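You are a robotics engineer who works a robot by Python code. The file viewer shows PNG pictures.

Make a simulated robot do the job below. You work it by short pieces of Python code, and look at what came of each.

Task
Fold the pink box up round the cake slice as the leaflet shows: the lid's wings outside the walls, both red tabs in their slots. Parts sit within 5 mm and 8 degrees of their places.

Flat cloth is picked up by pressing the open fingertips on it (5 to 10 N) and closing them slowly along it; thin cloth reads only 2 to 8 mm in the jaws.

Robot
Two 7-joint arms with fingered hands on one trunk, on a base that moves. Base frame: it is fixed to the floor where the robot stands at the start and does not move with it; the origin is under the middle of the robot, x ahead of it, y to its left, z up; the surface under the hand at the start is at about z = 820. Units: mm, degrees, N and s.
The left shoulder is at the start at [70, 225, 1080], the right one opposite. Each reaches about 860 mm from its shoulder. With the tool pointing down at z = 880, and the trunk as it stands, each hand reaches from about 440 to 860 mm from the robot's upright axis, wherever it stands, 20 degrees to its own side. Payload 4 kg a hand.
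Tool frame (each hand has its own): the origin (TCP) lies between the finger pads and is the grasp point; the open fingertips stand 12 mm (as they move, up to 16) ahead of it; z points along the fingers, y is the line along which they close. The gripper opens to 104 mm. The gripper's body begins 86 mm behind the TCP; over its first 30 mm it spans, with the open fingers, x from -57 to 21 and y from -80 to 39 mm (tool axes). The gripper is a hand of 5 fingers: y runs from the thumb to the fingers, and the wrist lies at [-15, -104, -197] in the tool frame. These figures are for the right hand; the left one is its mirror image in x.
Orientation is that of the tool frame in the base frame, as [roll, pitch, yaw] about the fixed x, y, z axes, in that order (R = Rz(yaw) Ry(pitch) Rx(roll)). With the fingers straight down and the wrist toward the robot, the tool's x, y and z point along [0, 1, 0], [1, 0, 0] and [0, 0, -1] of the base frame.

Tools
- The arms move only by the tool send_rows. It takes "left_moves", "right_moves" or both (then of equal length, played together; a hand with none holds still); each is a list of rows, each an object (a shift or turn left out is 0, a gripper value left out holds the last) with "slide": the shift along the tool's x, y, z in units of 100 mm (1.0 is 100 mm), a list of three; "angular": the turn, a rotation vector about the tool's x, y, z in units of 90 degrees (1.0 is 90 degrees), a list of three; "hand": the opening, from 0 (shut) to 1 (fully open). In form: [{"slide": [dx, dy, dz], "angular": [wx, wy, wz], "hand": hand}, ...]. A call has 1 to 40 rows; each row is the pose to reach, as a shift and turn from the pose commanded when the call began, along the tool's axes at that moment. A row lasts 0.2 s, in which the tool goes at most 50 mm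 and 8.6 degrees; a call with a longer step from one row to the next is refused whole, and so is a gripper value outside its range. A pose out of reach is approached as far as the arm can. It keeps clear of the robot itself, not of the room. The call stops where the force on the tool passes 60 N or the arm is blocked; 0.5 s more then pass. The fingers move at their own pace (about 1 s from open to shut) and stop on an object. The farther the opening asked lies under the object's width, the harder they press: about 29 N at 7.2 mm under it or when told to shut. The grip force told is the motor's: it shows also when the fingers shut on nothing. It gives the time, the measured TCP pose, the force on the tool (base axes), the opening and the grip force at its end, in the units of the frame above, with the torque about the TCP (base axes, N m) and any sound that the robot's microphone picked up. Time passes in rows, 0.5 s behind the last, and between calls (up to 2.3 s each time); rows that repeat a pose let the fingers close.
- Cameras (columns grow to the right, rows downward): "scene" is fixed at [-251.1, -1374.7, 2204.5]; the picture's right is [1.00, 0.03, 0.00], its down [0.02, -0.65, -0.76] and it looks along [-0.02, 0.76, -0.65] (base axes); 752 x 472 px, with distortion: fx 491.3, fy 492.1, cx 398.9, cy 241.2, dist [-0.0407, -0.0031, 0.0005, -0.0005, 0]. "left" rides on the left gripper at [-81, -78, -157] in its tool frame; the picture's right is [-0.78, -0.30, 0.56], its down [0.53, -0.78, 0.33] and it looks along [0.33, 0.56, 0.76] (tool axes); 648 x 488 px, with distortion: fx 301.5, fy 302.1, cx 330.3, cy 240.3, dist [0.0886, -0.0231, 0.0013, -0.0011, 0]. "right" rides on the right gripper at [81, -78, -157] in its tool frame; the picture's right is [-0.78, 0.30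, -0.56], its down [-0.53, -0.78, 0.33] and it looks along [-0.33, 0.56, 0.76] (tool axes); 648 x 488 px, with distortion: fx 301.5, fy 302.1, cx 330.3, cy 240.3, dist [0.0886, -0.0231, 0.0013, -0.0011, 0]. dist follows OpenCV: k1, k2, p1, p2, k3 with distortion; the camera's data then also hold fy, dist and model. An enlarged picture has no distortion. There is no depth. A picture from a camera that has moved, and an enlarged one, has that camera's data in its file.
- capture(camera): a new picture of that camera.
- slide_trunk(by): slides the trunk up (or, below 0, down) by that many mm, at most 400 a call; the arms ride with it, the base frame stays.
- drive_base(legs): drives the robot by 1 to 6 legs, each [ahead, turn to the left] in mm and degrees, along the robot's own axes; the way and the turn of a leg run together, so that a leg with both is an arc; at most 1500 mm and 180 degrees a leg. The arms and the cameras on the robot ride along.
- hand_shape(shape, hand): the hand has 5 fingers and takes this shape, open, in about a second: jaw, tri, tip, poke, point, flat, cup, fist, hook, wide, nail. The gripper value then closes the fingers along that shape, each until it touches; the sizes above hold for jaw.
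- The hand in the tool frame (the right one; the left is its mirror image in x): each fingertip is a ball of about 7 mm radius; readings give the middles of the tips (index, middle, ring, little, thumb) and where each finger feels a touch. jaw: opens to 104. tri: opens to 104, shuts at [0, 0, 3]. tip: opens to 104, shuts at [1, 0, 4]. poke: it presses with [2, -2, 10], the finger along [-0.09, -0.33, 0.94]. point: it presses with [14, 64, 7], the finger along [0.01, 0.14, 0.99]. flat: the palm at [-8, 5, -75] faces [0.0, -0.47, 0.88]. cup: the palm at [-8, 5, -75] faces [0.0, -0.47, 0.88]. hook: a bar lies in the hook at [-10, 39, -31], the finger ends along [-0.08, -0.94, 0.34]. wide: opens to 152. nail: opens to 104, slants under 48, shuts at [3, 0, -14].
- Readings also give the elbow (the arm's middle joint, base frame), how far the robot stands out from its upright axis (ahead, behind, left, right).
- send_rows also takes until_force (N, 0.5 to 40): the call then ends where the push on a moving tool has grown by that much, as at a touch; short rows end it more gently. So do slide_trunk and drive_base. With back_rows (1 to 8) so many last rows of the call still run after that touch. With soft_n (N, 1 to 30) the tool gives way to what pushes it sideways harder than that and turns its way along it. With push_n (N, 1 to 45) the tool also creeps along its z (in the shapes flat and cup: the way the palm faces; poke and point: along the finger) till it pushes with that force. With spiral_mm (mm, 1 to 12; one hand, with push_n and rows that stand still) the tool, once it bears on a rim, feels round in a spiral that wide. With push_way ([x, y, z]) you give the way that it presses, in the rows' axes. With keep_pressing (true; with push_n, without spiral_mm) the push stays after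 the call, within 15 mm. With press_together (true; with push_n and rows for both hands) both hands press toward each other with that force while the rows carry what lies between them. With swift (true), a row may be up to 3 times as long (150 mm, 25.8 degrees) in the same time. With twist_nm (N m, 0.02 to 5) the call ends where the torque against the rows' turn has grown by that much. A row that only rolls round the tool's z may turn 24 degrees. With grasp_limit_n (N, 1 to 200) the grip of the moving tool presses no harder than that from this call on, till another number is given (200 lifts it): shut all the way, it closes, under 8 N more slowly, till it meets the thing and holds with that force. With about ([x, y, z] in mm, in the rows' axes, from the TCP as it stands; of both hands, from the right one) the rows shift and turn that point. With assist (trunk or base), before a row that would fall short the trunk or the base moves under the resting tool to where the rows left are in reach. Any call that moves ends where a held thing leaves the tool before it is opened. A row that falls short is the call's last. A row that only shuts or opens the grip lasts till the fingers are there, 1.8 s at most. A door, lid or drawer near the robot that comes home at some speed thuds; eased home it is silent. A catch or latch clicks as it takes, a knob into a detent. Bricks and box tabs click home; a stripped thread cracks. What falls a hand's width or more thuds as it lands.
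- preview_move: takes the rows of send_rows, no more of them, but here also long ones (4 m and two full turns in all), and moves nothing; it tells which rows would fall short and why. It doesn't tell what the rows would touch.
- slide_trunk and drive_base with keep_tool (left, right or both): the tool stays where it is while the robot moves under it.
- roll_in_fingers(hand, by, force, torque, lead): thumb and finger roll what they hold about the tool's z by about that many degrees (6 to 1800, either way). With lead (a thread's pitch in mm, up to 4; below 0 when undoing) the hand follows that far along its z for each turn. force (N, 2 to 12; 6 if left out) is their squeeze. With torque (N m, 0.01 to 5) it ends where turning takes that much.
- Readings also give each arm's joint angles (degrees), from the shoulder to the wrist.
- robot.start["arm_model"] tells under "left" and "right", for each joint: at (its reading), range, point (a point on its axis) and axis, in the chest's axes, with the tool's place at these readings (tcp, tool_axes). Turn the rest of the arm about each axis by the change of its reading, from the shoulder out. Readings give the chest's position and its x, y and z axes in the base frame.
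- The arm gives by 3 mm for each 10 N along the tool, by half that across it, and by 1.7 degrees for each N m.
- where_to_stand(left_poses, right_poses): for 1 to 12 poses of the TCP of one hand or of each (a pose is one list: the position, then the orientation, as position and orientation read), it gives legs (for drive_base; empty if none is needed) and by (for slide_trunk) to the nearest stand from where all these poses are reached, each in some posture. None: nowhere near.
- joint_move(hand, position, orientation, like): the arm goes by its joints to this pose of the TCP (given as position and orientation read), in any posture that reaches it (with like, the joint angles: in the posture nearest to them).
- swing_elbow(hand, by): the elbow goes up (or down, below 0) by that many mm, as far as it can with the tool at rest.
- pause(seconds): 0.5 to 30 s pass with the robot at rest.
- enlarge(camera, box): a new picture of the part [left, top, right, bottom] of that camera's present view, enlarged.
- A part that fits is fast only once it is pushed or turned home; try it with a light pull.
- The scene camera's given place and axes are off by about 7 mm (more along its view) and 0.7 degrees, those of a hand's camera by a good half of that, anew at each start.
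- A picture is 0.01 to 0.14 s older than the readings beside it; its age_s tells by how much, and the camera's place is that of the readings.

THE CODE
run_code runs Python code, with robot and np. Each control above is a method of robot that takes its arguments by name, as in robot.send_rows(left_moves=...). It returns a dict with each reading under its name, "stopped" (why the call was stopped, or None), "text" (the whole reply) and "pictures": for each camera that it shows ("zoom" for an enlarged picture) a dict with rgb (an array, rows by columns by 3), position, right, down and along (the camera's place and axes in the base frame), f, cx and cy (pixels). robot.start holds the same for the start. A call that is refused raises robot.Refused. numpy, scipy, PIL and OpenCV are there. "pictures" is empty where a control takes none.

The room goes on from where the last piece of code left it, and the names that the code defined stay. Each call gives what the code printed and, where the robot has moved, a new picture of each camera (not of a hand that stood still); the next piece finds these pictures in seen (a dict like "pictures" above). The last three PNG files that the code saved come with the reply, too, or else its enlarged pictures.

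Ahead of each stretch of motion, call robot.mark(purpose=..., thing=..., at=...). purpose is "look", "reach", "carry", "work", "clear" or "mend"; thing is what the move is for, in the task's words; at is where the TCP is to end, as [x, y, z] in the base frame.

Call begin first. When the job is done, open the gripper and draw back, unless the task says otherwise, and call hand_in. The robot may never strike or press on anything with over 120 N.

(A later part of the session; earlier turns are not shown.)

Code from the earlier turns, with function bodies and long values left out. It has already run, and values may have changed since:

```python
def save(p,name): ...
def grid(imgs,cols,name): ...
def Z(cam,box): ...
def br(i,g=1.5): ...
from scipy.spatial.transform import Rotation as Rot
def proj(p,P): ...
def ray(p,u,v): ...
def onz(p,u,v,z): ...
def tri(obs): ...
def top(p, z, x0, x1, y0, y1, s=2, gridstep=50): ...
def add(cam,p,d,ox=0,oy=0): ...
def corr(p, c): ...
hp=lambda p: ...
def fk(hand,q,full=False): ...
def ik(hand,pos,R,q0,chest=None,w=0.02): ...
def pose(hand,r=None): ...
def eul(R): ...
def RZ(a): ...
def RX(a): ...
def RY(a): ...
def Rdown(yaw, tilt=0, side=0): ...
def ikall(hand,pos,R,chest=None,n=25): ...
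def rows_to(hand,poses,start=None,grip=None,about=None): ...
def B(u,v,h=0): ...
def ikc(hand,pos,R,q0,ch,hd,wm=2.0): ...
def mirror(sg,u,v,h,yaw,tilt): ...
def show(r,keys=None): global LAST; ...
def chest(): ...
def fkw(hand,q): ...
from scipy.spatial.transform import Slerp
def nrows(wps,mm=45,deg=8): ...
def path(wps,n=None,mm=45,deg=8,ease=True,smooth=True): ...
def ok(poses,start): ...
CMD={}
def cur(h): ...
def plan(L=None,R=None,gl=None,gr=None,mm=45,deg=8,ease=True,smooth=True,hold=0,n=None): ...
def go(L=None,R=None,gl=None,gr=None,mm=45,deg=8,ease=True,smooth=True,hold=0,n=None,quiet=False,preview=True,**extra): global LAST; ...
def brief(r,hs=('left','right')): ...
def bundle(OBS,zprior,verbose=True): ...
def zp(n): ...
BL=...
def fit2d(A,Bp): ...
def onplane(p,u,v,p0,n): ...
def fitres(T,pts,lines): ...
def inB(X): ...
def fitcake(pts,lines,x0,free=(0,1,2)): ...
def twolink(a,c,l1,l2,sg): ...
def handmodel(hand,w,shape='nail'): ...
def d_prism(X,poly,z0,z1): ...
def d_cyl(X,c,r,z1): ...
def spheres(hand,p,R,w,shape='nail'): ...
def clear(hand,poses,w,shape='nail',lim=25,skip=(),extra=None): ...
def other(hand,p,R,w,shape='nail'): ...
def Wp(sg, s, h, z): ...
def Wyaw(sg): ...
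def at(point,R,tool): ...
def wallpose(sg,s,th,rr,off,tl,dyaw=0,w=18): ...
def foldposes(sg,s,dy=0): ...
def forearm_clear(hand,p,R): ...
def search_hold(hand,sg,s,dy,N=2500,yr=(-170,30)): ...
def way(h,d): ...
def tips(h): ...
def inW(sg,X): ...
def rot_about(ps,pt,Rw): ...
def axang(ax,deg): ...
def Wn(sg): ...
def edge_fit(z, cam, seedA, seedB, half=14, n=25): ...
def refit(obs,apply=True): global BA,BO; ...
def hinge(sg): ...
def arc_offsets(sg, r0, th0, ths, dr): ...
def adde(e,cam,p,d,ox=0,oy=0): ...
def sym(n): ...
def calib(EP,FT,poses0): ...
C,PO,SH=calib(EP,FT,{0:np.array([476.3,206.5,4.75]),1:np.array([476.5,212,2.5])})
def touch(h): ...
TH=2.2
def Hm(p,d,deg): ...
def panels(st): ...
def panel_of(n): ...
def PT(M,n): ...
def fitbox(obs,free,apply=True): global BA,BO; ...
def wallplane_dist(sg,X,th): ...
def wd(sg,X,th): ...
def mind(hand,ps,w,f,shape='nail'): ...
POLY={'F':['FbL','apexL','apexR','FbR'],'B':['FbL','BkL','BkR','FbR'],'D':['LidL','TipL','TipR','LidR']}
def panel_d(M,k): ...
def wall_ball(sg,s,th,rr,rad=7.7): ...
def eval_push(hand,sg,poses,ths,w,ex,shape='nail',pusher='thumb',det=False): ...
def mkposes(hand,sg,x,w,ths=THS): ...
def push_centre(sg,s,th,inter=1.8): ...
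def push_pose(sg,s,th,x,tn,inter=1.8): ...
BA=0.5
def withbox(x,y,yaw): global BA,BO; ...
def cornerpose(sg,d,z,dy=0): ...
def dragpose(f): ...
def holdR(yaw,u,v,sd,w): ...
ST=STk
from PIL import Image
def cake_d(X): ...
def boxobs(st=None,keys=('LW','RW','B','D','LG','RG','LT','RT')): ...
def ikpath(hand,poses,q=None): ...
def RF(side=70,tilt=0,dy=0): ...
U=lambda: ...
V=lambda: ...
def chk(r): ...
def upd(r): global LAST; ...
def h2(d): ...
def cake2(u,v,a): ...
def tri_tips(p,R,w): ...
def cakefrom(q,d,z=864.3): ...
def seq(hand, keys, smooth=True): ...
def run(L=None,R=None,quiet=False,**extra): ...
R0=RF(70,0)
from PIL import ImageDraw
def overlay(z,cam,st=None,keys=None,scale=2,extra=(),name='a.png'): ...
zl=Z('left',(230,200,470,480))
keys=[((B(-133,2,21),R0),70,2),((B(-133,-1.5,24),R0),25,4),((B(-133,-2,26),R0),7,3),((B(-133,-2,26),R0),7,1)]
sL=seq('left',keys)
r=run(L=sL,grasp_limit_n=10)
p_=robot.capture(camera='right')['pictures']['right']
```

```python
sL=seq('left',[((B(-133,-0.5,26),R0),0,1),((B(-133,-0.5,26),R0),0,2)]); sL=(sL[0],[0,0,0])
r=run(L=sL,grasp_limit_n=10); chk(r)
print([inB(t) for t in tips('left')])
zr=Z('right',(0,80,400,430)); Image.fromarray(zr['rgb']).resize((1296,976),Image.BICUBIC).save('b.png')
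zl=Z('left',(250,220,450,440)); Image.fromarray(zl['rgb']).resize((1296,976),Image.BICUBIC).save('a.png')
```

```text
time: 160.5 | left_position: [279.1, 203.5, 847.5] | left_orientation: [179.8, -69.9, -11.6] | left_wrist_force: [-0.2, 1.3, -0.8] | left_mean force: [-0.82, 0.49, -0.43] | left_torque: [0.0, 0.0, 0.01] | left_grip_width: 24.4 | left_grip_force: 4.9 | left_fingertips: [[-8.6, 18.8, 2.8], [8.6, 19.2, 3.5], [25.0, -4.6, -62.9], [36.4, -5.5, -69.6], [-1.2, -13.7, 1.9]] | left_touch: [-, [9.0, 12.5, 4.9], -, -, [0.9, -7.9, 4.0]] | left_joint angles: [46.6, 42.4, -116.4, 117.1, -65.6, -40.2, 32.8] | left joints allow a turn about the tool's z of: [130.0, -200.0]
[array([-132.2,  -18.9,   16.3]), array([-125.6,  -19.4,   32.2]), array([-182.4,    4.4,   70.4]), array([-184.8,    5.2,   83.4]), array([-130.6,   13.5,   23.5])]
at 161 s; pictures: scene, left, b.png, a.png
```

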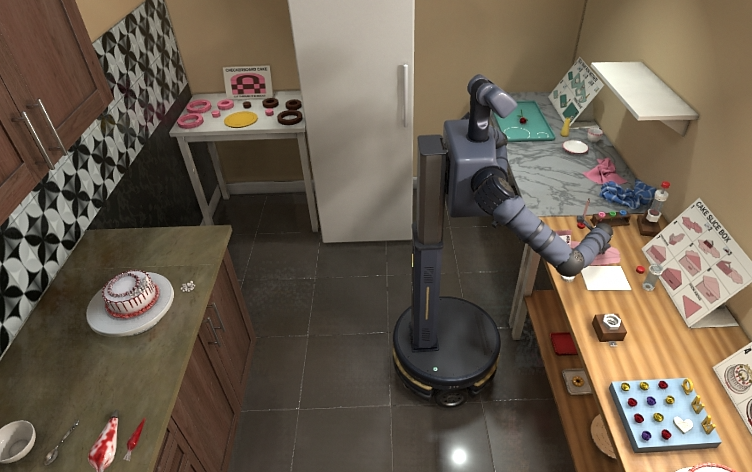

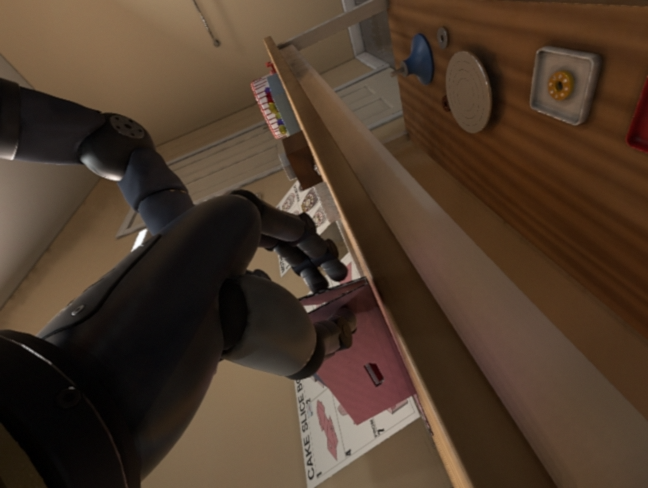

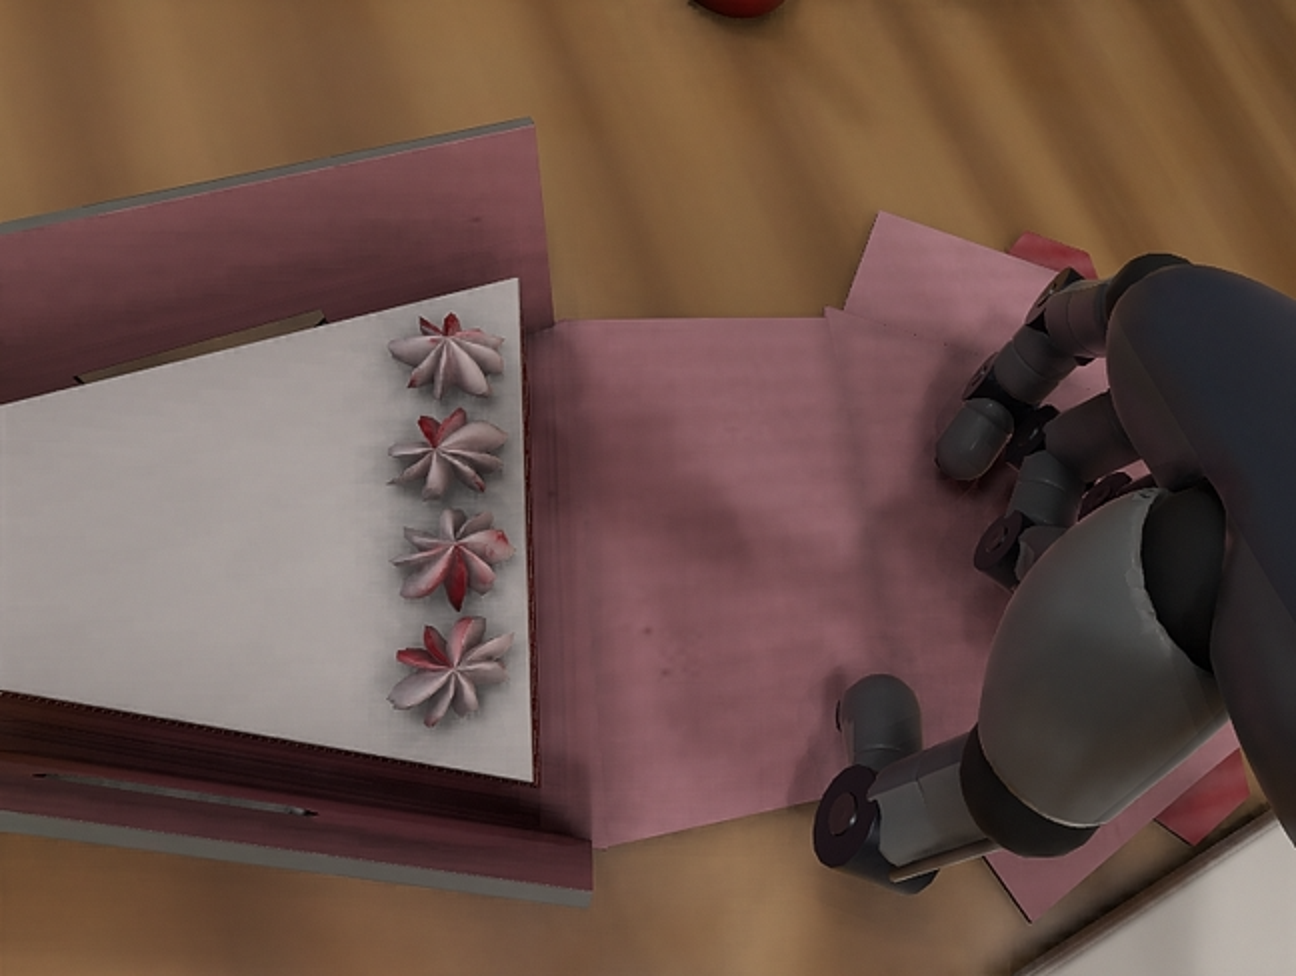

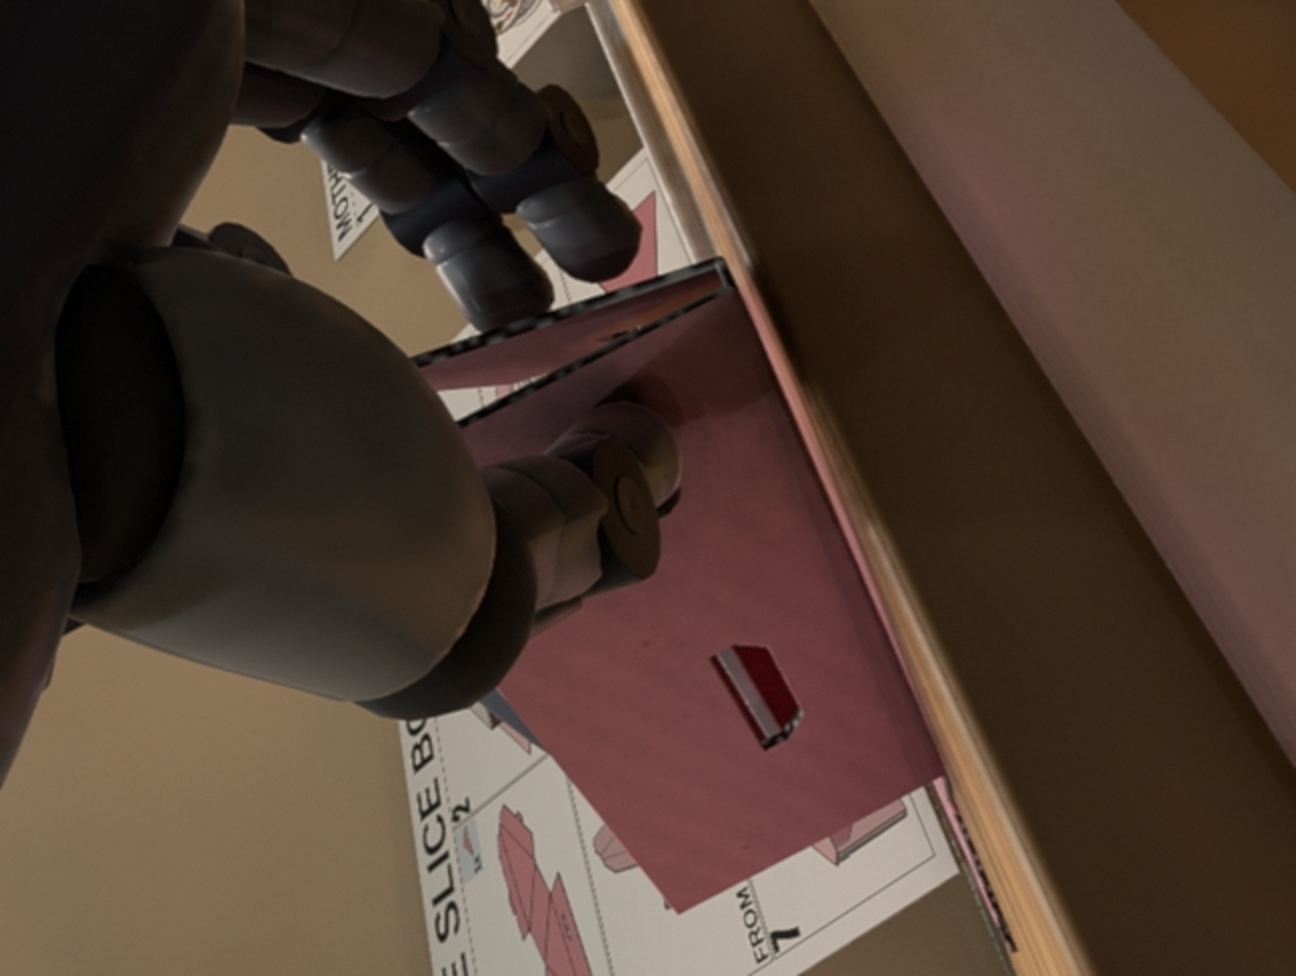

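```python
dr=h2({'LWbo':(535,125),'RWbo':(591,891),'FbR':(606,848),'FbL':(567,321),'LidL':(824,307),'RGbo':(1031,920),'LGbo':(879,212),'LT2':(1025,233),'RT2':(1197,845)})
ST.update(LW=85,RW=82)
fitbox([(zr,'right',dr,0,0)],['x','y','yaw','LW','RW'])
overlay(zl,'left',keys=['F','LW','RW'],extra=tips('left'));
```

```text
{'x': '408.0±0.3', 'y': '174.9±0.3', 'yaw': '-11.7±0.2', 'LW': '84.0±0.8', 'RW': '86.7±0.5'} res [-0.9, 0.4, 0.1, 0.0, -0.3, 0.7, -0.9, -1.0, 1.1, -0.3, 0.9, 0.3, 0.7, -0.6, 0.6, -1.0, -0.3, 0.3]
at 161 s; pictures: a.png
```

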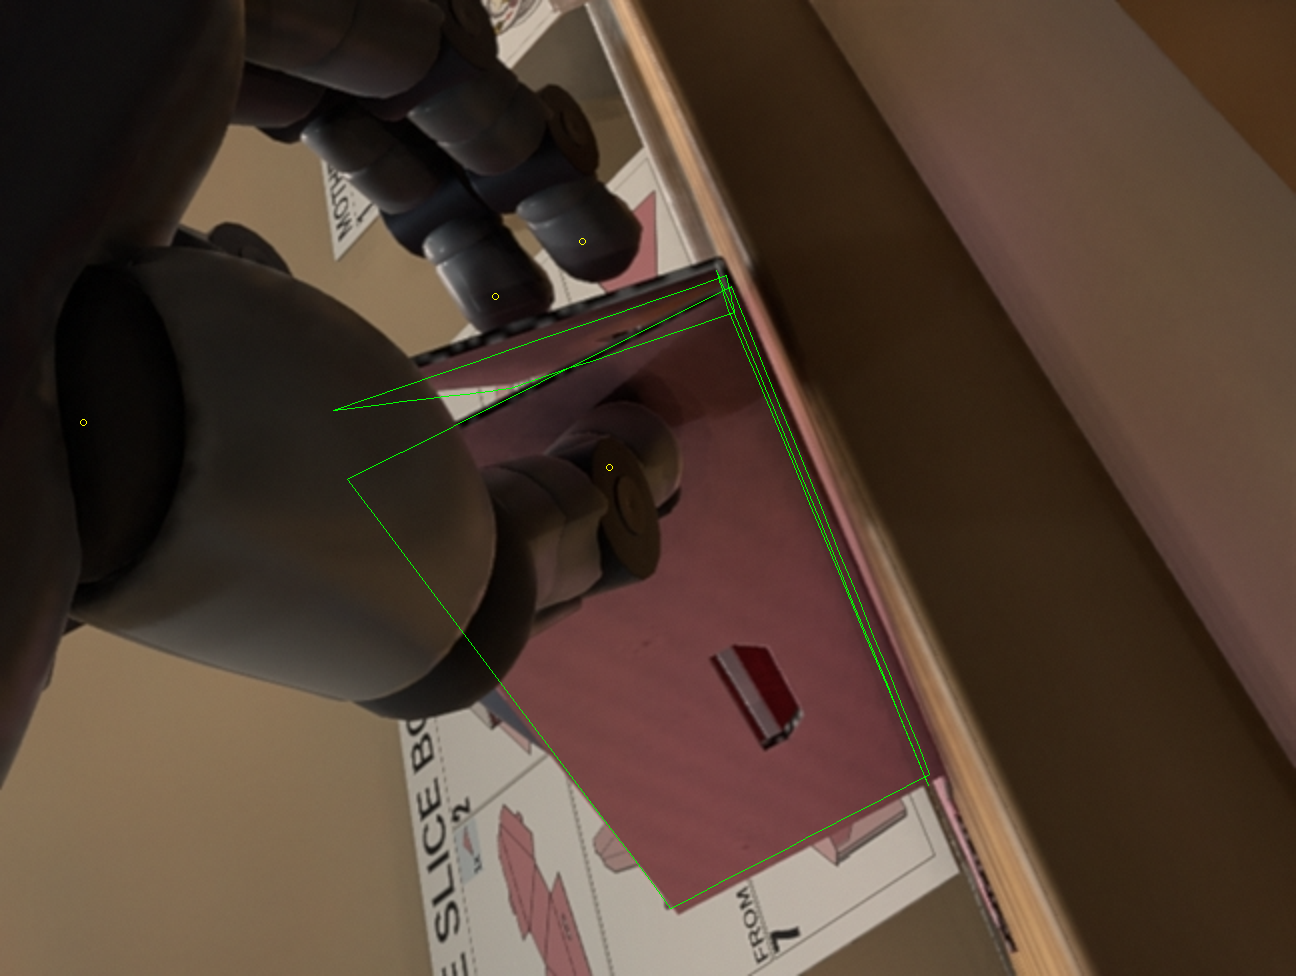

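```python
import linecache
ks=[k for k in linecache.cache if not k.endswith('.py')]
CMD.pop('right',None)
RN=Rdown(BA+45,2.8,-3); tn=np.array([0.6,31.7,-12.7])
pr,Rr=cur('right')
hov=at(B(216,4,15),RN,tn)
keys=[((pr+[3,0,16],Rr),50.4,2),(at(B(170,8,28),Slerp([0,1],Rot.from_matrix([Rr,RN]))(0.7).as_matrix(),tn),50.4,3),(hov,50.4,3)]
sR=seq('right',keys); sR=(sR[0],None)
print(clear('right',sR[0],47,lim=60,extra=boxobs()))
sL=([cur('left')]*len(sR[0]),[6]*len(sR[0]))
robot.mark(purpose='reach',thing='lid of the pink box: its tip',at=hov[0].round().tolist())
r=run(L=sL,R=sR,grasp_limit_n=18); chk(r)
print([inB(t) for t in tips('left')],[inB(t) for t in tips('right')])
```

```text
{'table': (11.5, 'indextip', 7), 'cake': (45.3, 'thumb2', 0), 'board': (20.0, 'thumb2', 7), 'RW': (35.3, 'thumb2', 0), 'B': (20.6, 'thumbtip', 0), 'D': (13.0, 'indextip', 0), 'LG': (16.2, 'indextip', 7), 'RG': (13.2, 'thumbtip', 7), 'LT': (44.3, 'index3', 3), 'RT': (23.1, 'thumb2', 7), 'redcap': (41.0, 'curl', 7)}
time: 162.8 | left_position: [279.6, 203.3, 847.2] | left_orientation: [179.9, -70.0, -11.9] | left_wrist_force: [0.0, 0.5, -0.6] | left_torque: [-0.03, 0.0, -0.02] | left_grip_width: 12.2 | left_grip_force: 12.3 | left_fingertips: [[-8.3, 12.6, 2.6], [8.6, 13.0, 3.0], [25.0, -4.9, -64.5], [36.9, -5.4, -70.3], [-1.1, -8.6, 1.8]] | left_touch: [[-8.8, 8.3, 5.1], [7.8, 8.8, 6.0], -, -, [0.0, -4.1, 3.8]] | left_joint angles: [46.6, 42.4, -116.4, 117.1, -65.7, -40.1, 32.9] | right_position: [593.1, 115.5, 820.9] | right_orientation: [-176.5, 3.1, 123.4] | right_wrist_force: [-0.5, -0.5, -0.7] | right_torque: [-0.01, -0.01, -0.01] | right_grip_width: 50.9 | right_grip_force: 0.0 | right_fingertips: [[-0.1, 32.1, -11.3], [-8.9, -4.2, -46.9], [-25.1, -6.9, -54.4], [-36.1, -7.8, -62.0], [0.9, -33.0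, -12.6]] | right_joint angles: [58.2, 21.6, -75.0, 61.0, 51.4, -45.8, 15.2] | left joints allow a turn about the tool's z of: [130.0, -200.0] | right joints allow a turn about the tool's z of: [90.0, -50.0]
[array([-132. ,  -10.8,   16.3]), array([-125.8,  -11.3,   32.1]), array([-183.5,    6.9,   70.5]), array([-184.9,    7.4,   83.7]), array([-130.1,   10.3,   23.3])] [array([216.1,   3. ,   8. ]), array([196.9, -25.9,  46.2]), array([206.4, -38.6,  54.7]), array([213.6, -46.4,  62.9]), array([169.4, -42.1,  13.2])]
at 163 s; pictures: scene, right, left
```

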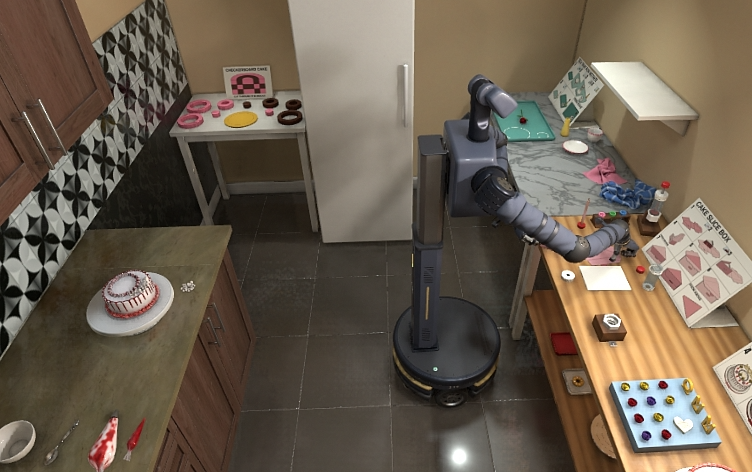

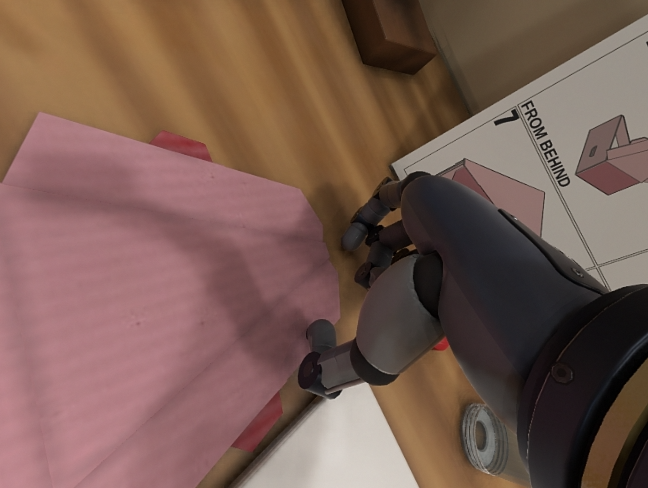

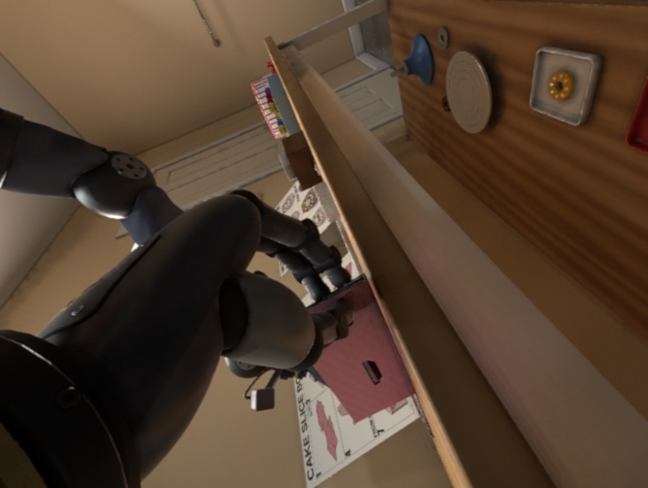

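```python
CMD['right']=pose('right')
zr=Z('right',(270,170,400,330)); Image.fromarray(br(zr['rgb'],1.5)).resize((1296,976),Image.BICUBIC).save('b.png')
z2=Z('right',(0,90,400,488)); 
ST.update(LW=90,RW=90)
overlay(z2,'right',keys=['D','LG','RG','LT','RT'],extra=tips('right'));
z3=Z('scene',(590,215,650,270)); z4=Z('left',(290,240,450,440)); grid([z3['rgb'],br(z4['rgb'],1.4)],2,'c.png')
```

```text
at 163 s; pictures: b.png, a.png, c.png
```

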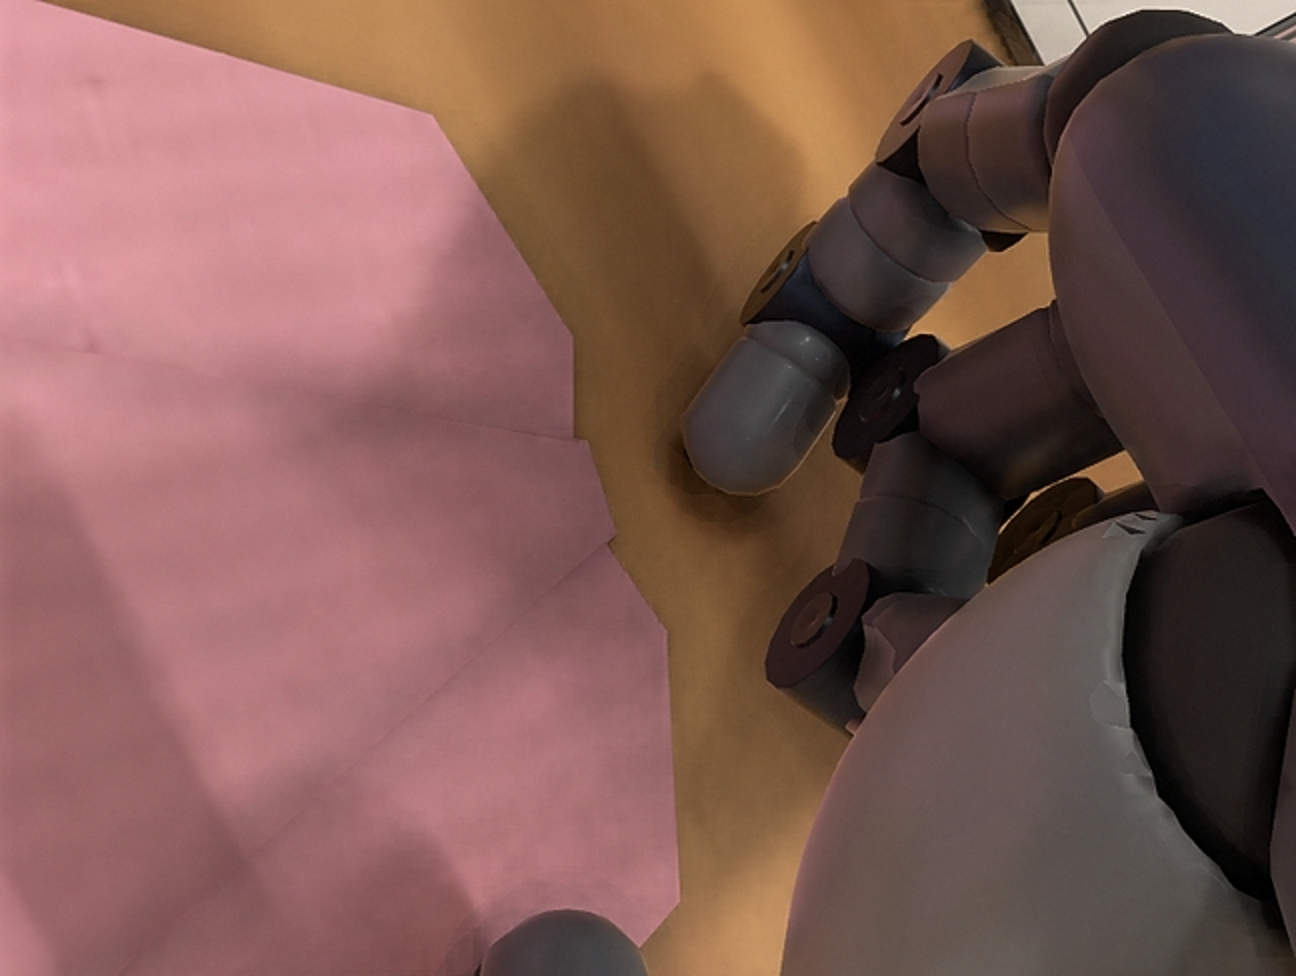

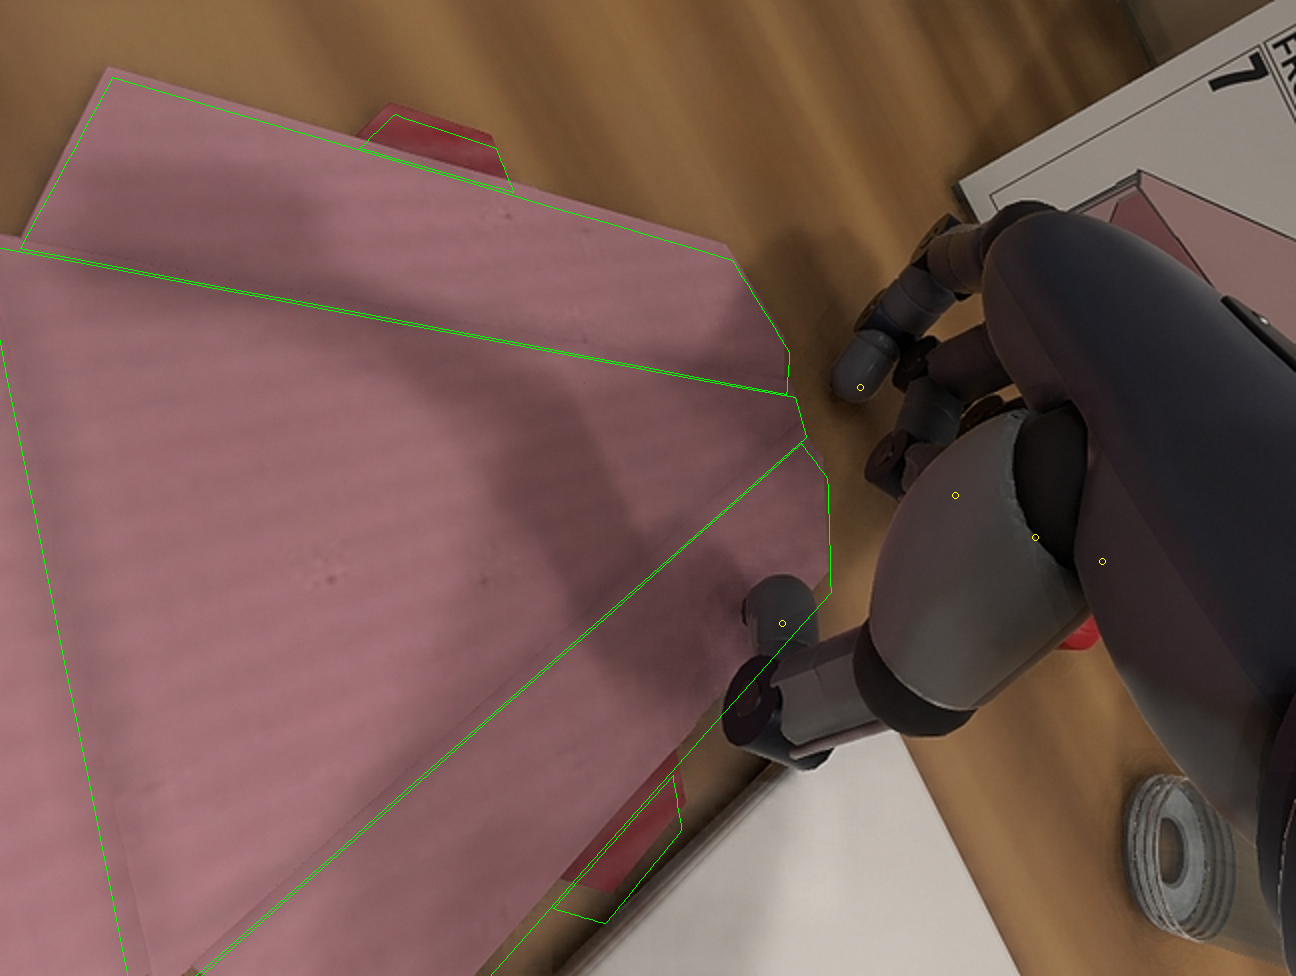

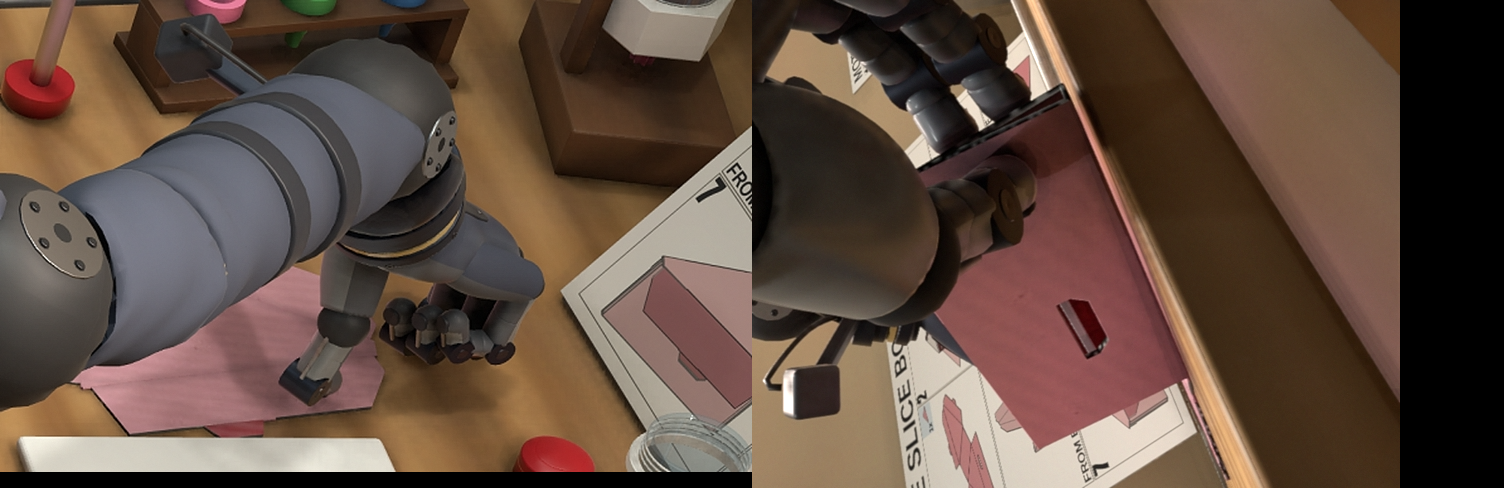

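```python
d1=h2({'TipL':(587,440),'TipR':(616,539),'LGch':(573,336),'RGch':(667,631),'LGfo':(432,114),'RGfo':(680,901)})
d2=h2({'LGbo':(108,67),'LT2':(389,103),'LT3':(491,134),'RT3':(685,803),'RT2':(611,891)})
fitbox([(zr,'right',d1,0,0),(z2,'right',d2,0,0)],['x','y','yaw'])
qr=corr(zr,C['right']); ti=tips('right')[0]
print('index FK',inB(ti),'seen',inB(onz(qr,*h2({'a':(745,436)})['a'],ti[2])))
for k,v in d1.items(): print(k,inB(onz(qr,*v,822.2)))
print([inB(t) for t in tips('left')])
```

```text
{'x': '409.2±0.2', 'y': '175.9±0.5', 'yaw': '-10.8±0.2'} res [0.4, 0.0, 0.5, -0.5, 0.5, -0.3, 0.6, 0.2, 0.4, -0.2, 0.4, 0.2, -0.6, -1.0, -0.1, -0.9, -0.2, -0.4, 0.3, 0.8, 0.3, 1.5]
index FK [215.1  -1.9   8. ] seen [214.6   0.9   8. ]
TipL [199.9   5.4   0. ]
TipR [199.6  -5.6   0. ]
LGch [202.4  16.8   0. ]
RGch [202.4 -16.6   0. ]
LGfo [193.2  43.3   0. ]
RGfo [193.3 -43.1   0. ]
[array([-133.1,   -9.8,   16.3]), array([-127. ,  -10.4,   32.1]), array([-184.4,    8.7,   70.5]), array([-185.7,    9.3,   83.7]), array([-130.9,   11.2,   23.3])]
at 163 s; pictures: none, as the robot has not moved
```

```python
pr,Rr=cur('right')
offs=[(-1,-2.5),(-2,-3),(-3.5,-3),(-5,-3),(-6.5,-3),(-8,-3),(-9.5,-3),(-11,-3),(-12.5,-3),(-12.5,-3),(-12.5,-3)]
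Ps=[(pr+U()*a+[0,0,z],Rr) for a,z in offs]
robot.mark(purpose='work',thing='lid of the pink box: slide a nail under its tip',at=Ps[-1][0].round().tolist())
r=run(R=(Ps,None),push_n=3.5,push_way=way('right',[0,0,-1])); chk(r)
print([inB(t) for t in tips('right')][::4], r['left_wrist_force'], r.get('left_mean force'), r['left_fingertips'])
zr=Z('right',(270,170,400,330)); Image.fromarray(br(zr['rgb'],1.5)).resize((1296,976),Image.BICUBIC).save('b.png')
z3=Z('scene',(590,225,640,265)); z4=Z('left',(330,300,470,470)); grid([z3['rgb'],br(z4['rgb'],1.4)],2,'c.png')
```

```text
time: 165.2 | right_position: [581.3, 119.6, 818.5] | right_orientation: [-177.0, 3.1, 123.4] | right_wrist_force: [3.4, 0.7, 3.2] | right_mean force: [2.52, -0.7, 3.68] | right_torque: [0.07, -0.08, -0.05] | right_grip_width: 50.9 | right_grip_force: 0.0 | right_fingertips: [[0.4, 33.0, -11.6], [-8.9, -4.2, -46.9], [-25.1, -6.9, -54.4], [-36.1, -7.8, -62.0], [0.9, -33.0, -12.6]] | right_touch: [[4.6, 31.3, -4.4], -, -, -, -] | right_joint angles: [57.0, 22.8, -75.0, 64.6, 48.5, -46.1, 18.6] | right joints allow a turn about the tool's z of: [100.0, -50.0]
[array([203. ,   0.8,   6.1]), array([155.2, -44.6,  10.5])] [0.0, 0.5, -0.2] [-1.21, 0.22, -0.16] [[-8.3, 12.6, 2.6], [8.6, 13.0, 3.0], [25.0, -4.9, -64.5], [36.9, -5.4, -70.3], [-1.1, -8.6, 1.8]]
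at 165 s; pictures: scene, right, b.png, c.png
```

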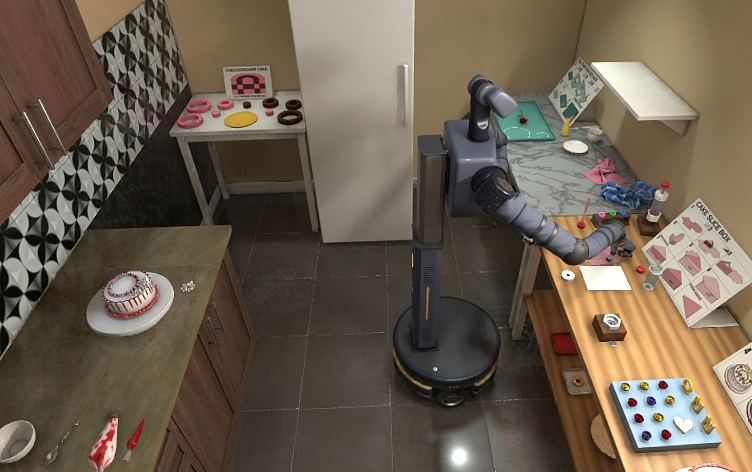

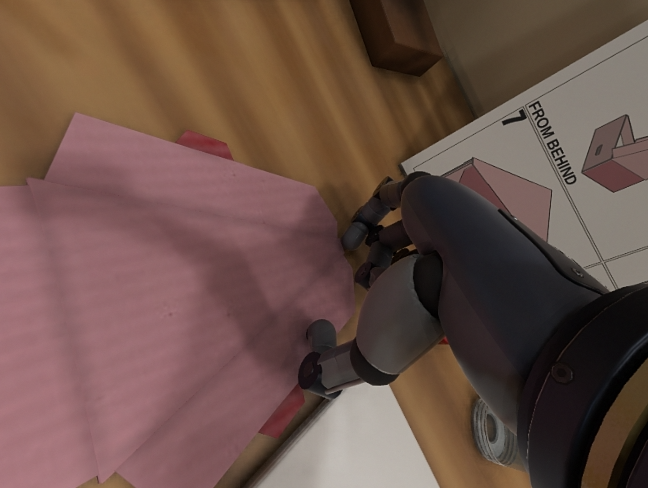

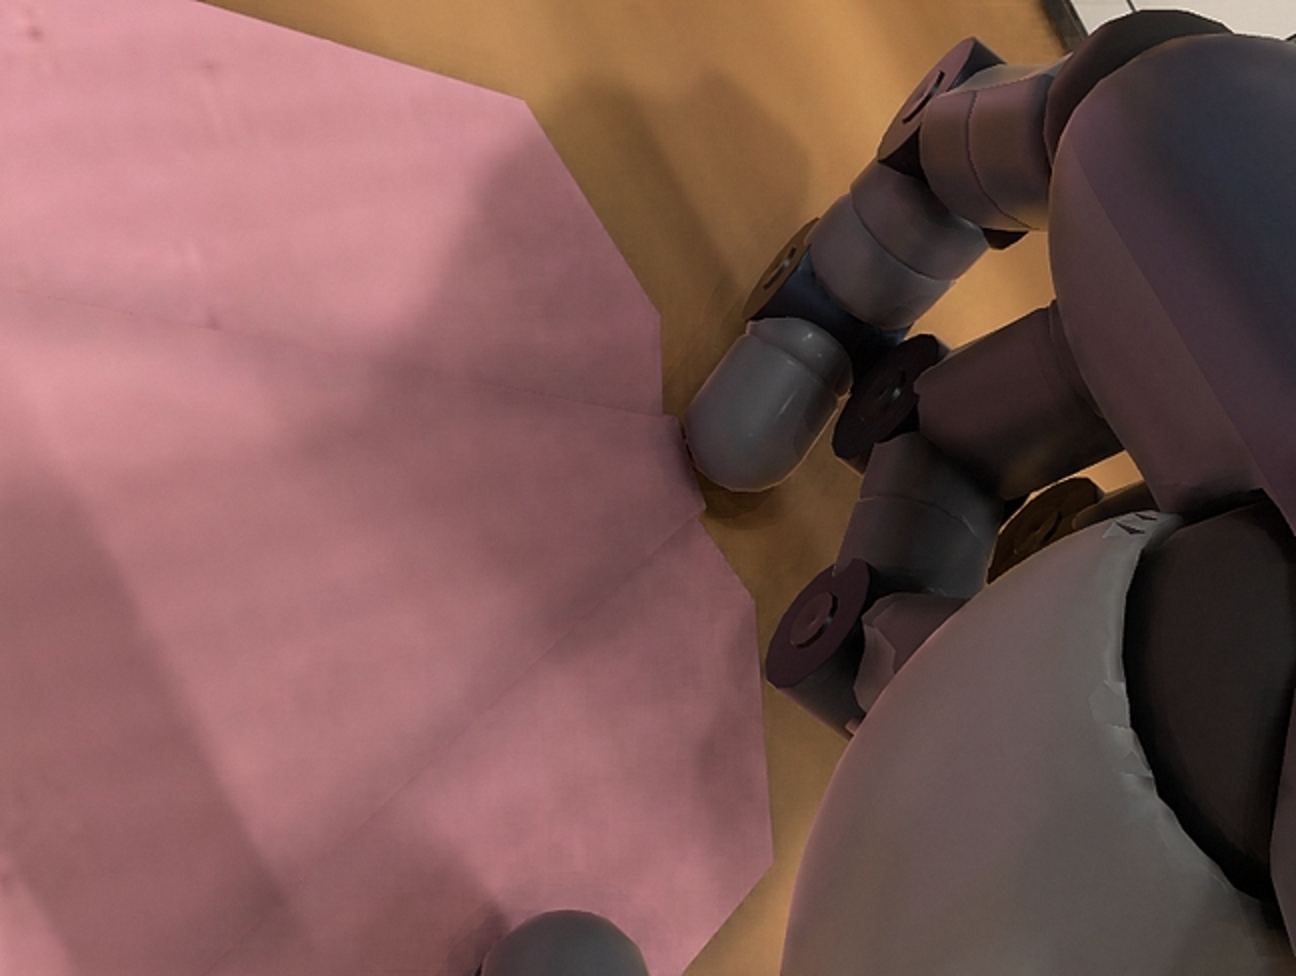

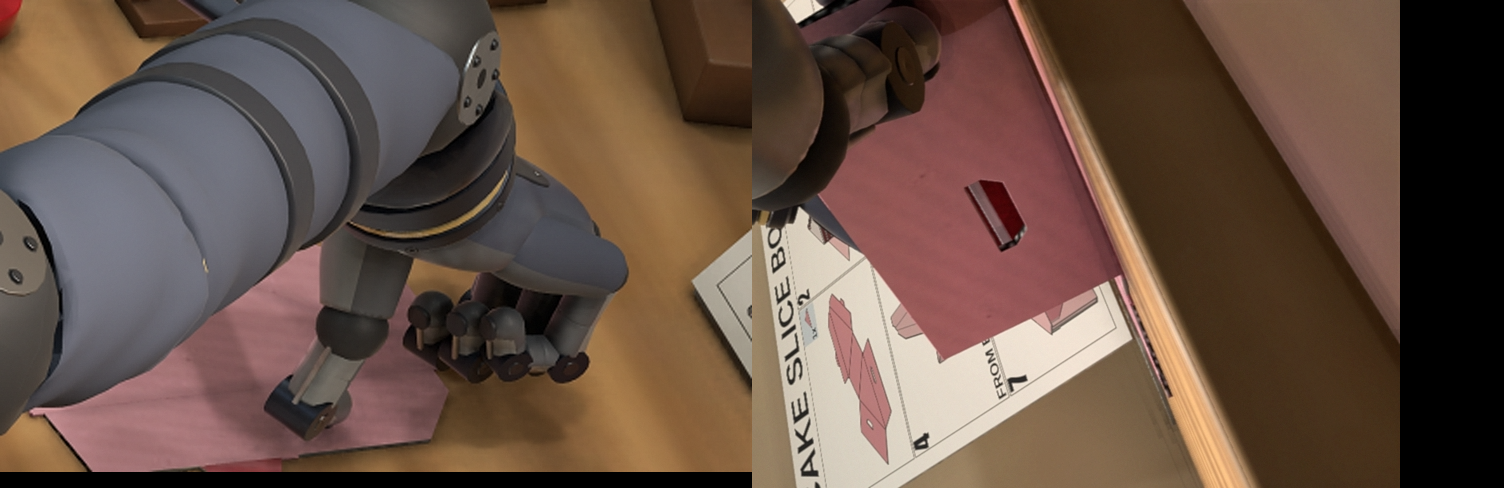

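```python
qr=corr(zr,C['right']); ti=tips('right')[0]
print('index FK',inB(ti),'seen',inB(onz(qr,*h2({'a':(750,432)})['a'],ti[2])))
for k,v in h2({'TipL':(676,416),'TipR':(706,508),'LGch':(660,315),'RGch':(754,598),'LGfo':(526,101),'RGfo':(773,863)}).items(): print(k,inB(onz(qr,*v,822.2)))
z5=Z('right',(325,225,370,270)); Image.fromarray(br(z5['rgb'],2.5)).resize((1296,976),Image.BICUBIC).save('b.png')
```

```text
index FK [203.    0.8   6.1] seen [204.6   0.6   6.1]
TipL [200.4   5.    0. ]
TipR [200.4  -5.8   0. ]
LGch [202.8  16.5   0. ]
RGch [203.  -16.8   0. ]
LGfo [193.8  42.9   0. ]
RGfo [193.9 -44.    0. ]
at 165 s; pictures: b.png
```

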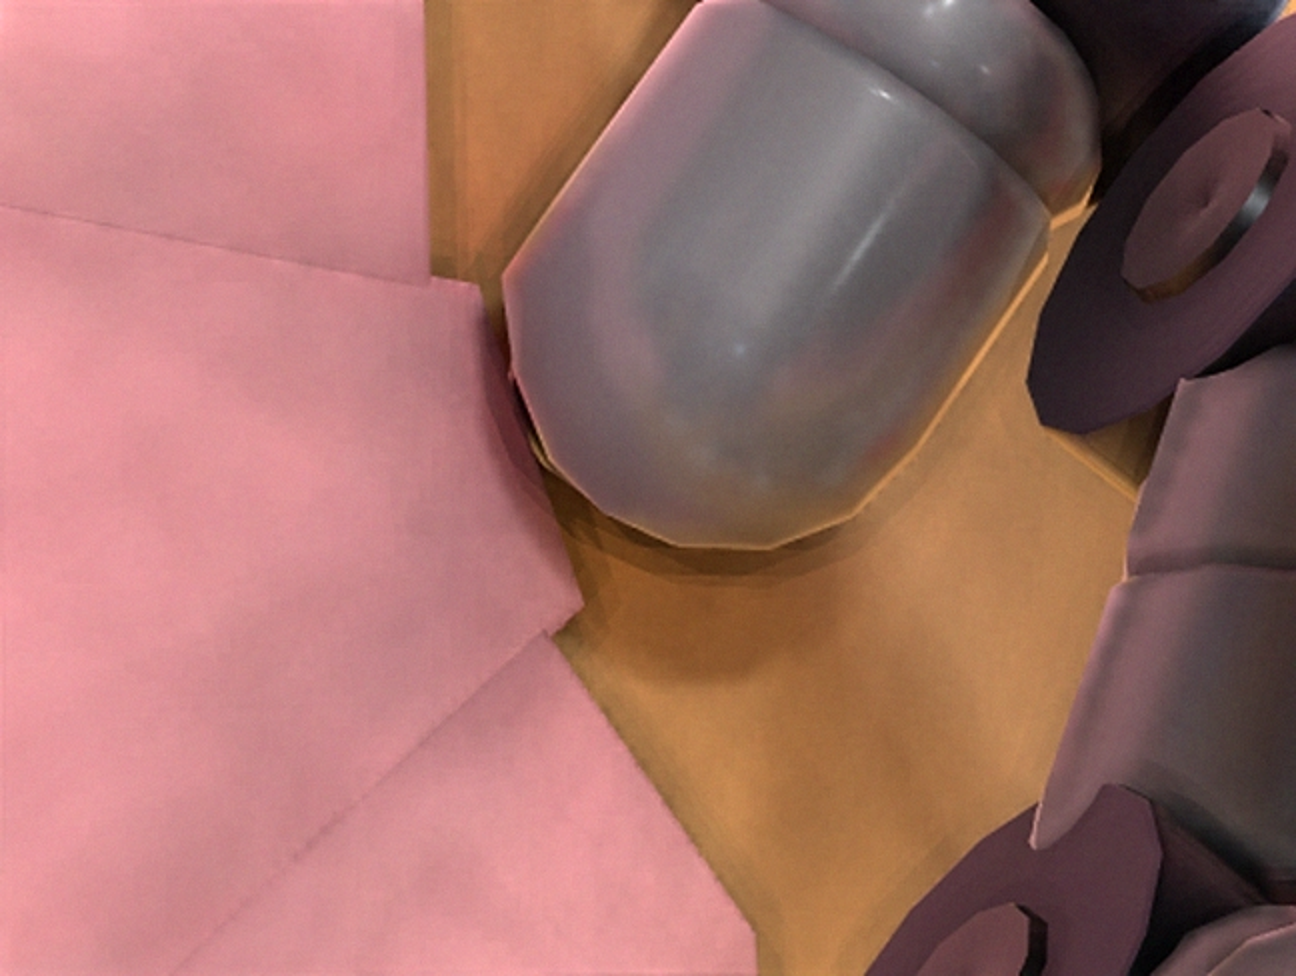

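```python
def lidpt(b,d,l=0,off=0,v=0):
    # point l mm from the lid's tip along the lid, off mm outside its outer face
    M=panels({**ST,'B':b,'D':d}); return (M['D']@np.array([200.3-l,v,-TH-off,1]))[:3]
def Rv(a): return Rot.from_rotvec(V()*np.radians(a)).as_matrix()
CMD.pop('right',None)
p0,R0r=pose('right'); X0=lidpt(0,0)+[0,0,1.0]
print('X0',inB(X0),'in tool',(R0r.T@(X0-p0)).round(1))
ct=R0r.T@(X0-p0)
tab=[(0,0.4,0.3),(0,2,0.6),(0,5,0.7),(0,9,0.7),(0.3,14,0.7),(1.5,19,0.7),(5,24,0.5),(10,28,0.5),(17,33,0.5),(25,37,0.5)]
P1=[at(lidpt(b,d,l),R0r,ct) for b,d,l in tab]
for (b,d,l),ps in zip(tab,P1): print(b,d,inB(lidpt(b,d,l)),clear('right',[ps],47,lim=15,extra=boxobs({**ST,'B':b,'D':d})))
print(ikpath('right',P1[::3]))
```

```text
X0 [200.3   0.   -1. ] in tool [ 2.1 30.9 -4.4]
0 0.4 [200.   0.  -1.] {'table': (3.8, 'indextip', 0), 'D': (0.4, 'indextip', 0), 'LG': (3.3, 'indextip', 0), 'RG': (3.3, 'indextip', 0), 'RT': (11.9, 'thumb2', 0)}
0 2 [199.7  -0.    2.8] {'table': (7.6, 'indextip', 0), 'D': (0.4, 'indextip', 0), 'LG': (3.3, 'indextip', 0), 'RG': (3.3, 'indextip', 0), 'RT': (13.5, 'thumb2', 0)}
0 5 [199.2  -0.   10.1] {'table': (14.9, 'indextip', 0), 'D': (0.4, 'indextip', 0), 'LG': (3.3, 'indextip', 0), 'RG': (3.3, 'indextip', 0)}
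0 9 [198.   -0.   19.7] {'D': (0.3, 'indextip', 0), 'LG': (3.4, 'indextip', 0), 'RG': (3.5, 'indextip', 0)}
0.3 14 [195.5   0.   32.6] {'D': (0.3, 'indextip', 0), 'LG': (3.6, 'indextip', 0), 'RG': (3.7, 'indextip', 0)}
1.5 19 [191.1  -0.   48.2] {'D': (0.4, 'indextip', 0), 'LG': (3.8, 'indextip', 0), 'RG': (3.9, 'indextip', 0)}
5 24 [182.6   0.   70.8] {'D': (0.6, 'indextip', 0), 'LG': (4.3, 'indextip', 0), 'RG': (4.3, 'indextip', 0)}
10 28 [170.   -0.   94.3] {'D': (0.8, 'indextip', 0), 'LG': (4.6, 'indextip', 0), 'RG': (4.7, 'indextip', 0)}
17 33 [148.2   0.  122.5] {'D': (1.1, 'indextip', 0), 'LG': (5.1, 'indextip', 0), 'RG': (5.1, 'indextip', 0)}
25 37 [121.2  -0.  146.9] {'D': (1.6, 'indextip', 0), 'LG': (5.6, 'indextip', 0), 'RG': (5.6, 'indextip', 0)}
[([53, 22, -67, 65, 45, -49, 14], np.float64(0.0)), ([53, 23, -65, 68, 44, -53, 15], np.float64(0.0)), ([58, 27, -68, 79, 46, -59, 21], np.float64(0.0)), ([63, 33, -70, 99, 47, -71, 33], np.float64(0.0))]
at 165 s; pictures: none, as the robot has not moved
```

```python
tab=[(0,0.8,0.4),(0,2,0.7),(0,4,0.8),(0,7,0.9),(0,10.5,0.9),(0.3,14.5,0.9),(1.5,19,0.8),(4.5,23.5,0.6),(9,27.5,0.5),(13,30.5,0.5)]
P1=[at(lidpt(b,d,l),R0r,ct) for b,d,l in tab]
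robot.mark(purpose='work',thing='back wall and lid of the pink box: fold them up',at=P1[-1][0].round().tolist())
r=run(R=(P1,None)); chk(r)
print([inB(t) for t in tips('right')][::4], r['left_wrist_force'], r['left_fingertips'])
z3=Z('scene',(540,185,660,275)); Image.fromarray(z3['rgb']).save('c.png')
```

```text
time: 167.7 | right_position: [541.6, 125.0, 925.0] | right_orientation: [-176.7, 3.1, 123.3] | right_wrist_force: [1.0, 0.6, 1.1] | right_torque: [0.03, 0.02, -0.05] | right_grip_width: 50.2 | right_grip_force: 0.1 | right_fingertips: [[0.7, 30.0, -12.1], [-8.9, -4.2, -46.9], [-25.1, -6.9, -54.4], [-36.1, -7.8, -62.0], [0.9, -33.0, -12.6]] | right_touch: [[4.1, 26.5, -4.9], -, -, -, -] | right_joint angles: [62.9, 30.6, -72.9, 87.1, 48.7, -62.1, 28.3] | right joints allow a turn about the tool's z of: [130.0, -90.0]
[array([160.7,  -3.1, 113.1]), array([115.2, -46.6, 117.2])] [-2.7, 0.7, -0.6] [[-8.6, 11.9, 3.4], [7.5, 13.1, 3.6], [25.0, -4.9, -64.5], [36.9, -5.4, -70.3], [-1.1, -7.3, 2.1]]
at 168 s; pictures: scene, right, c.png
```

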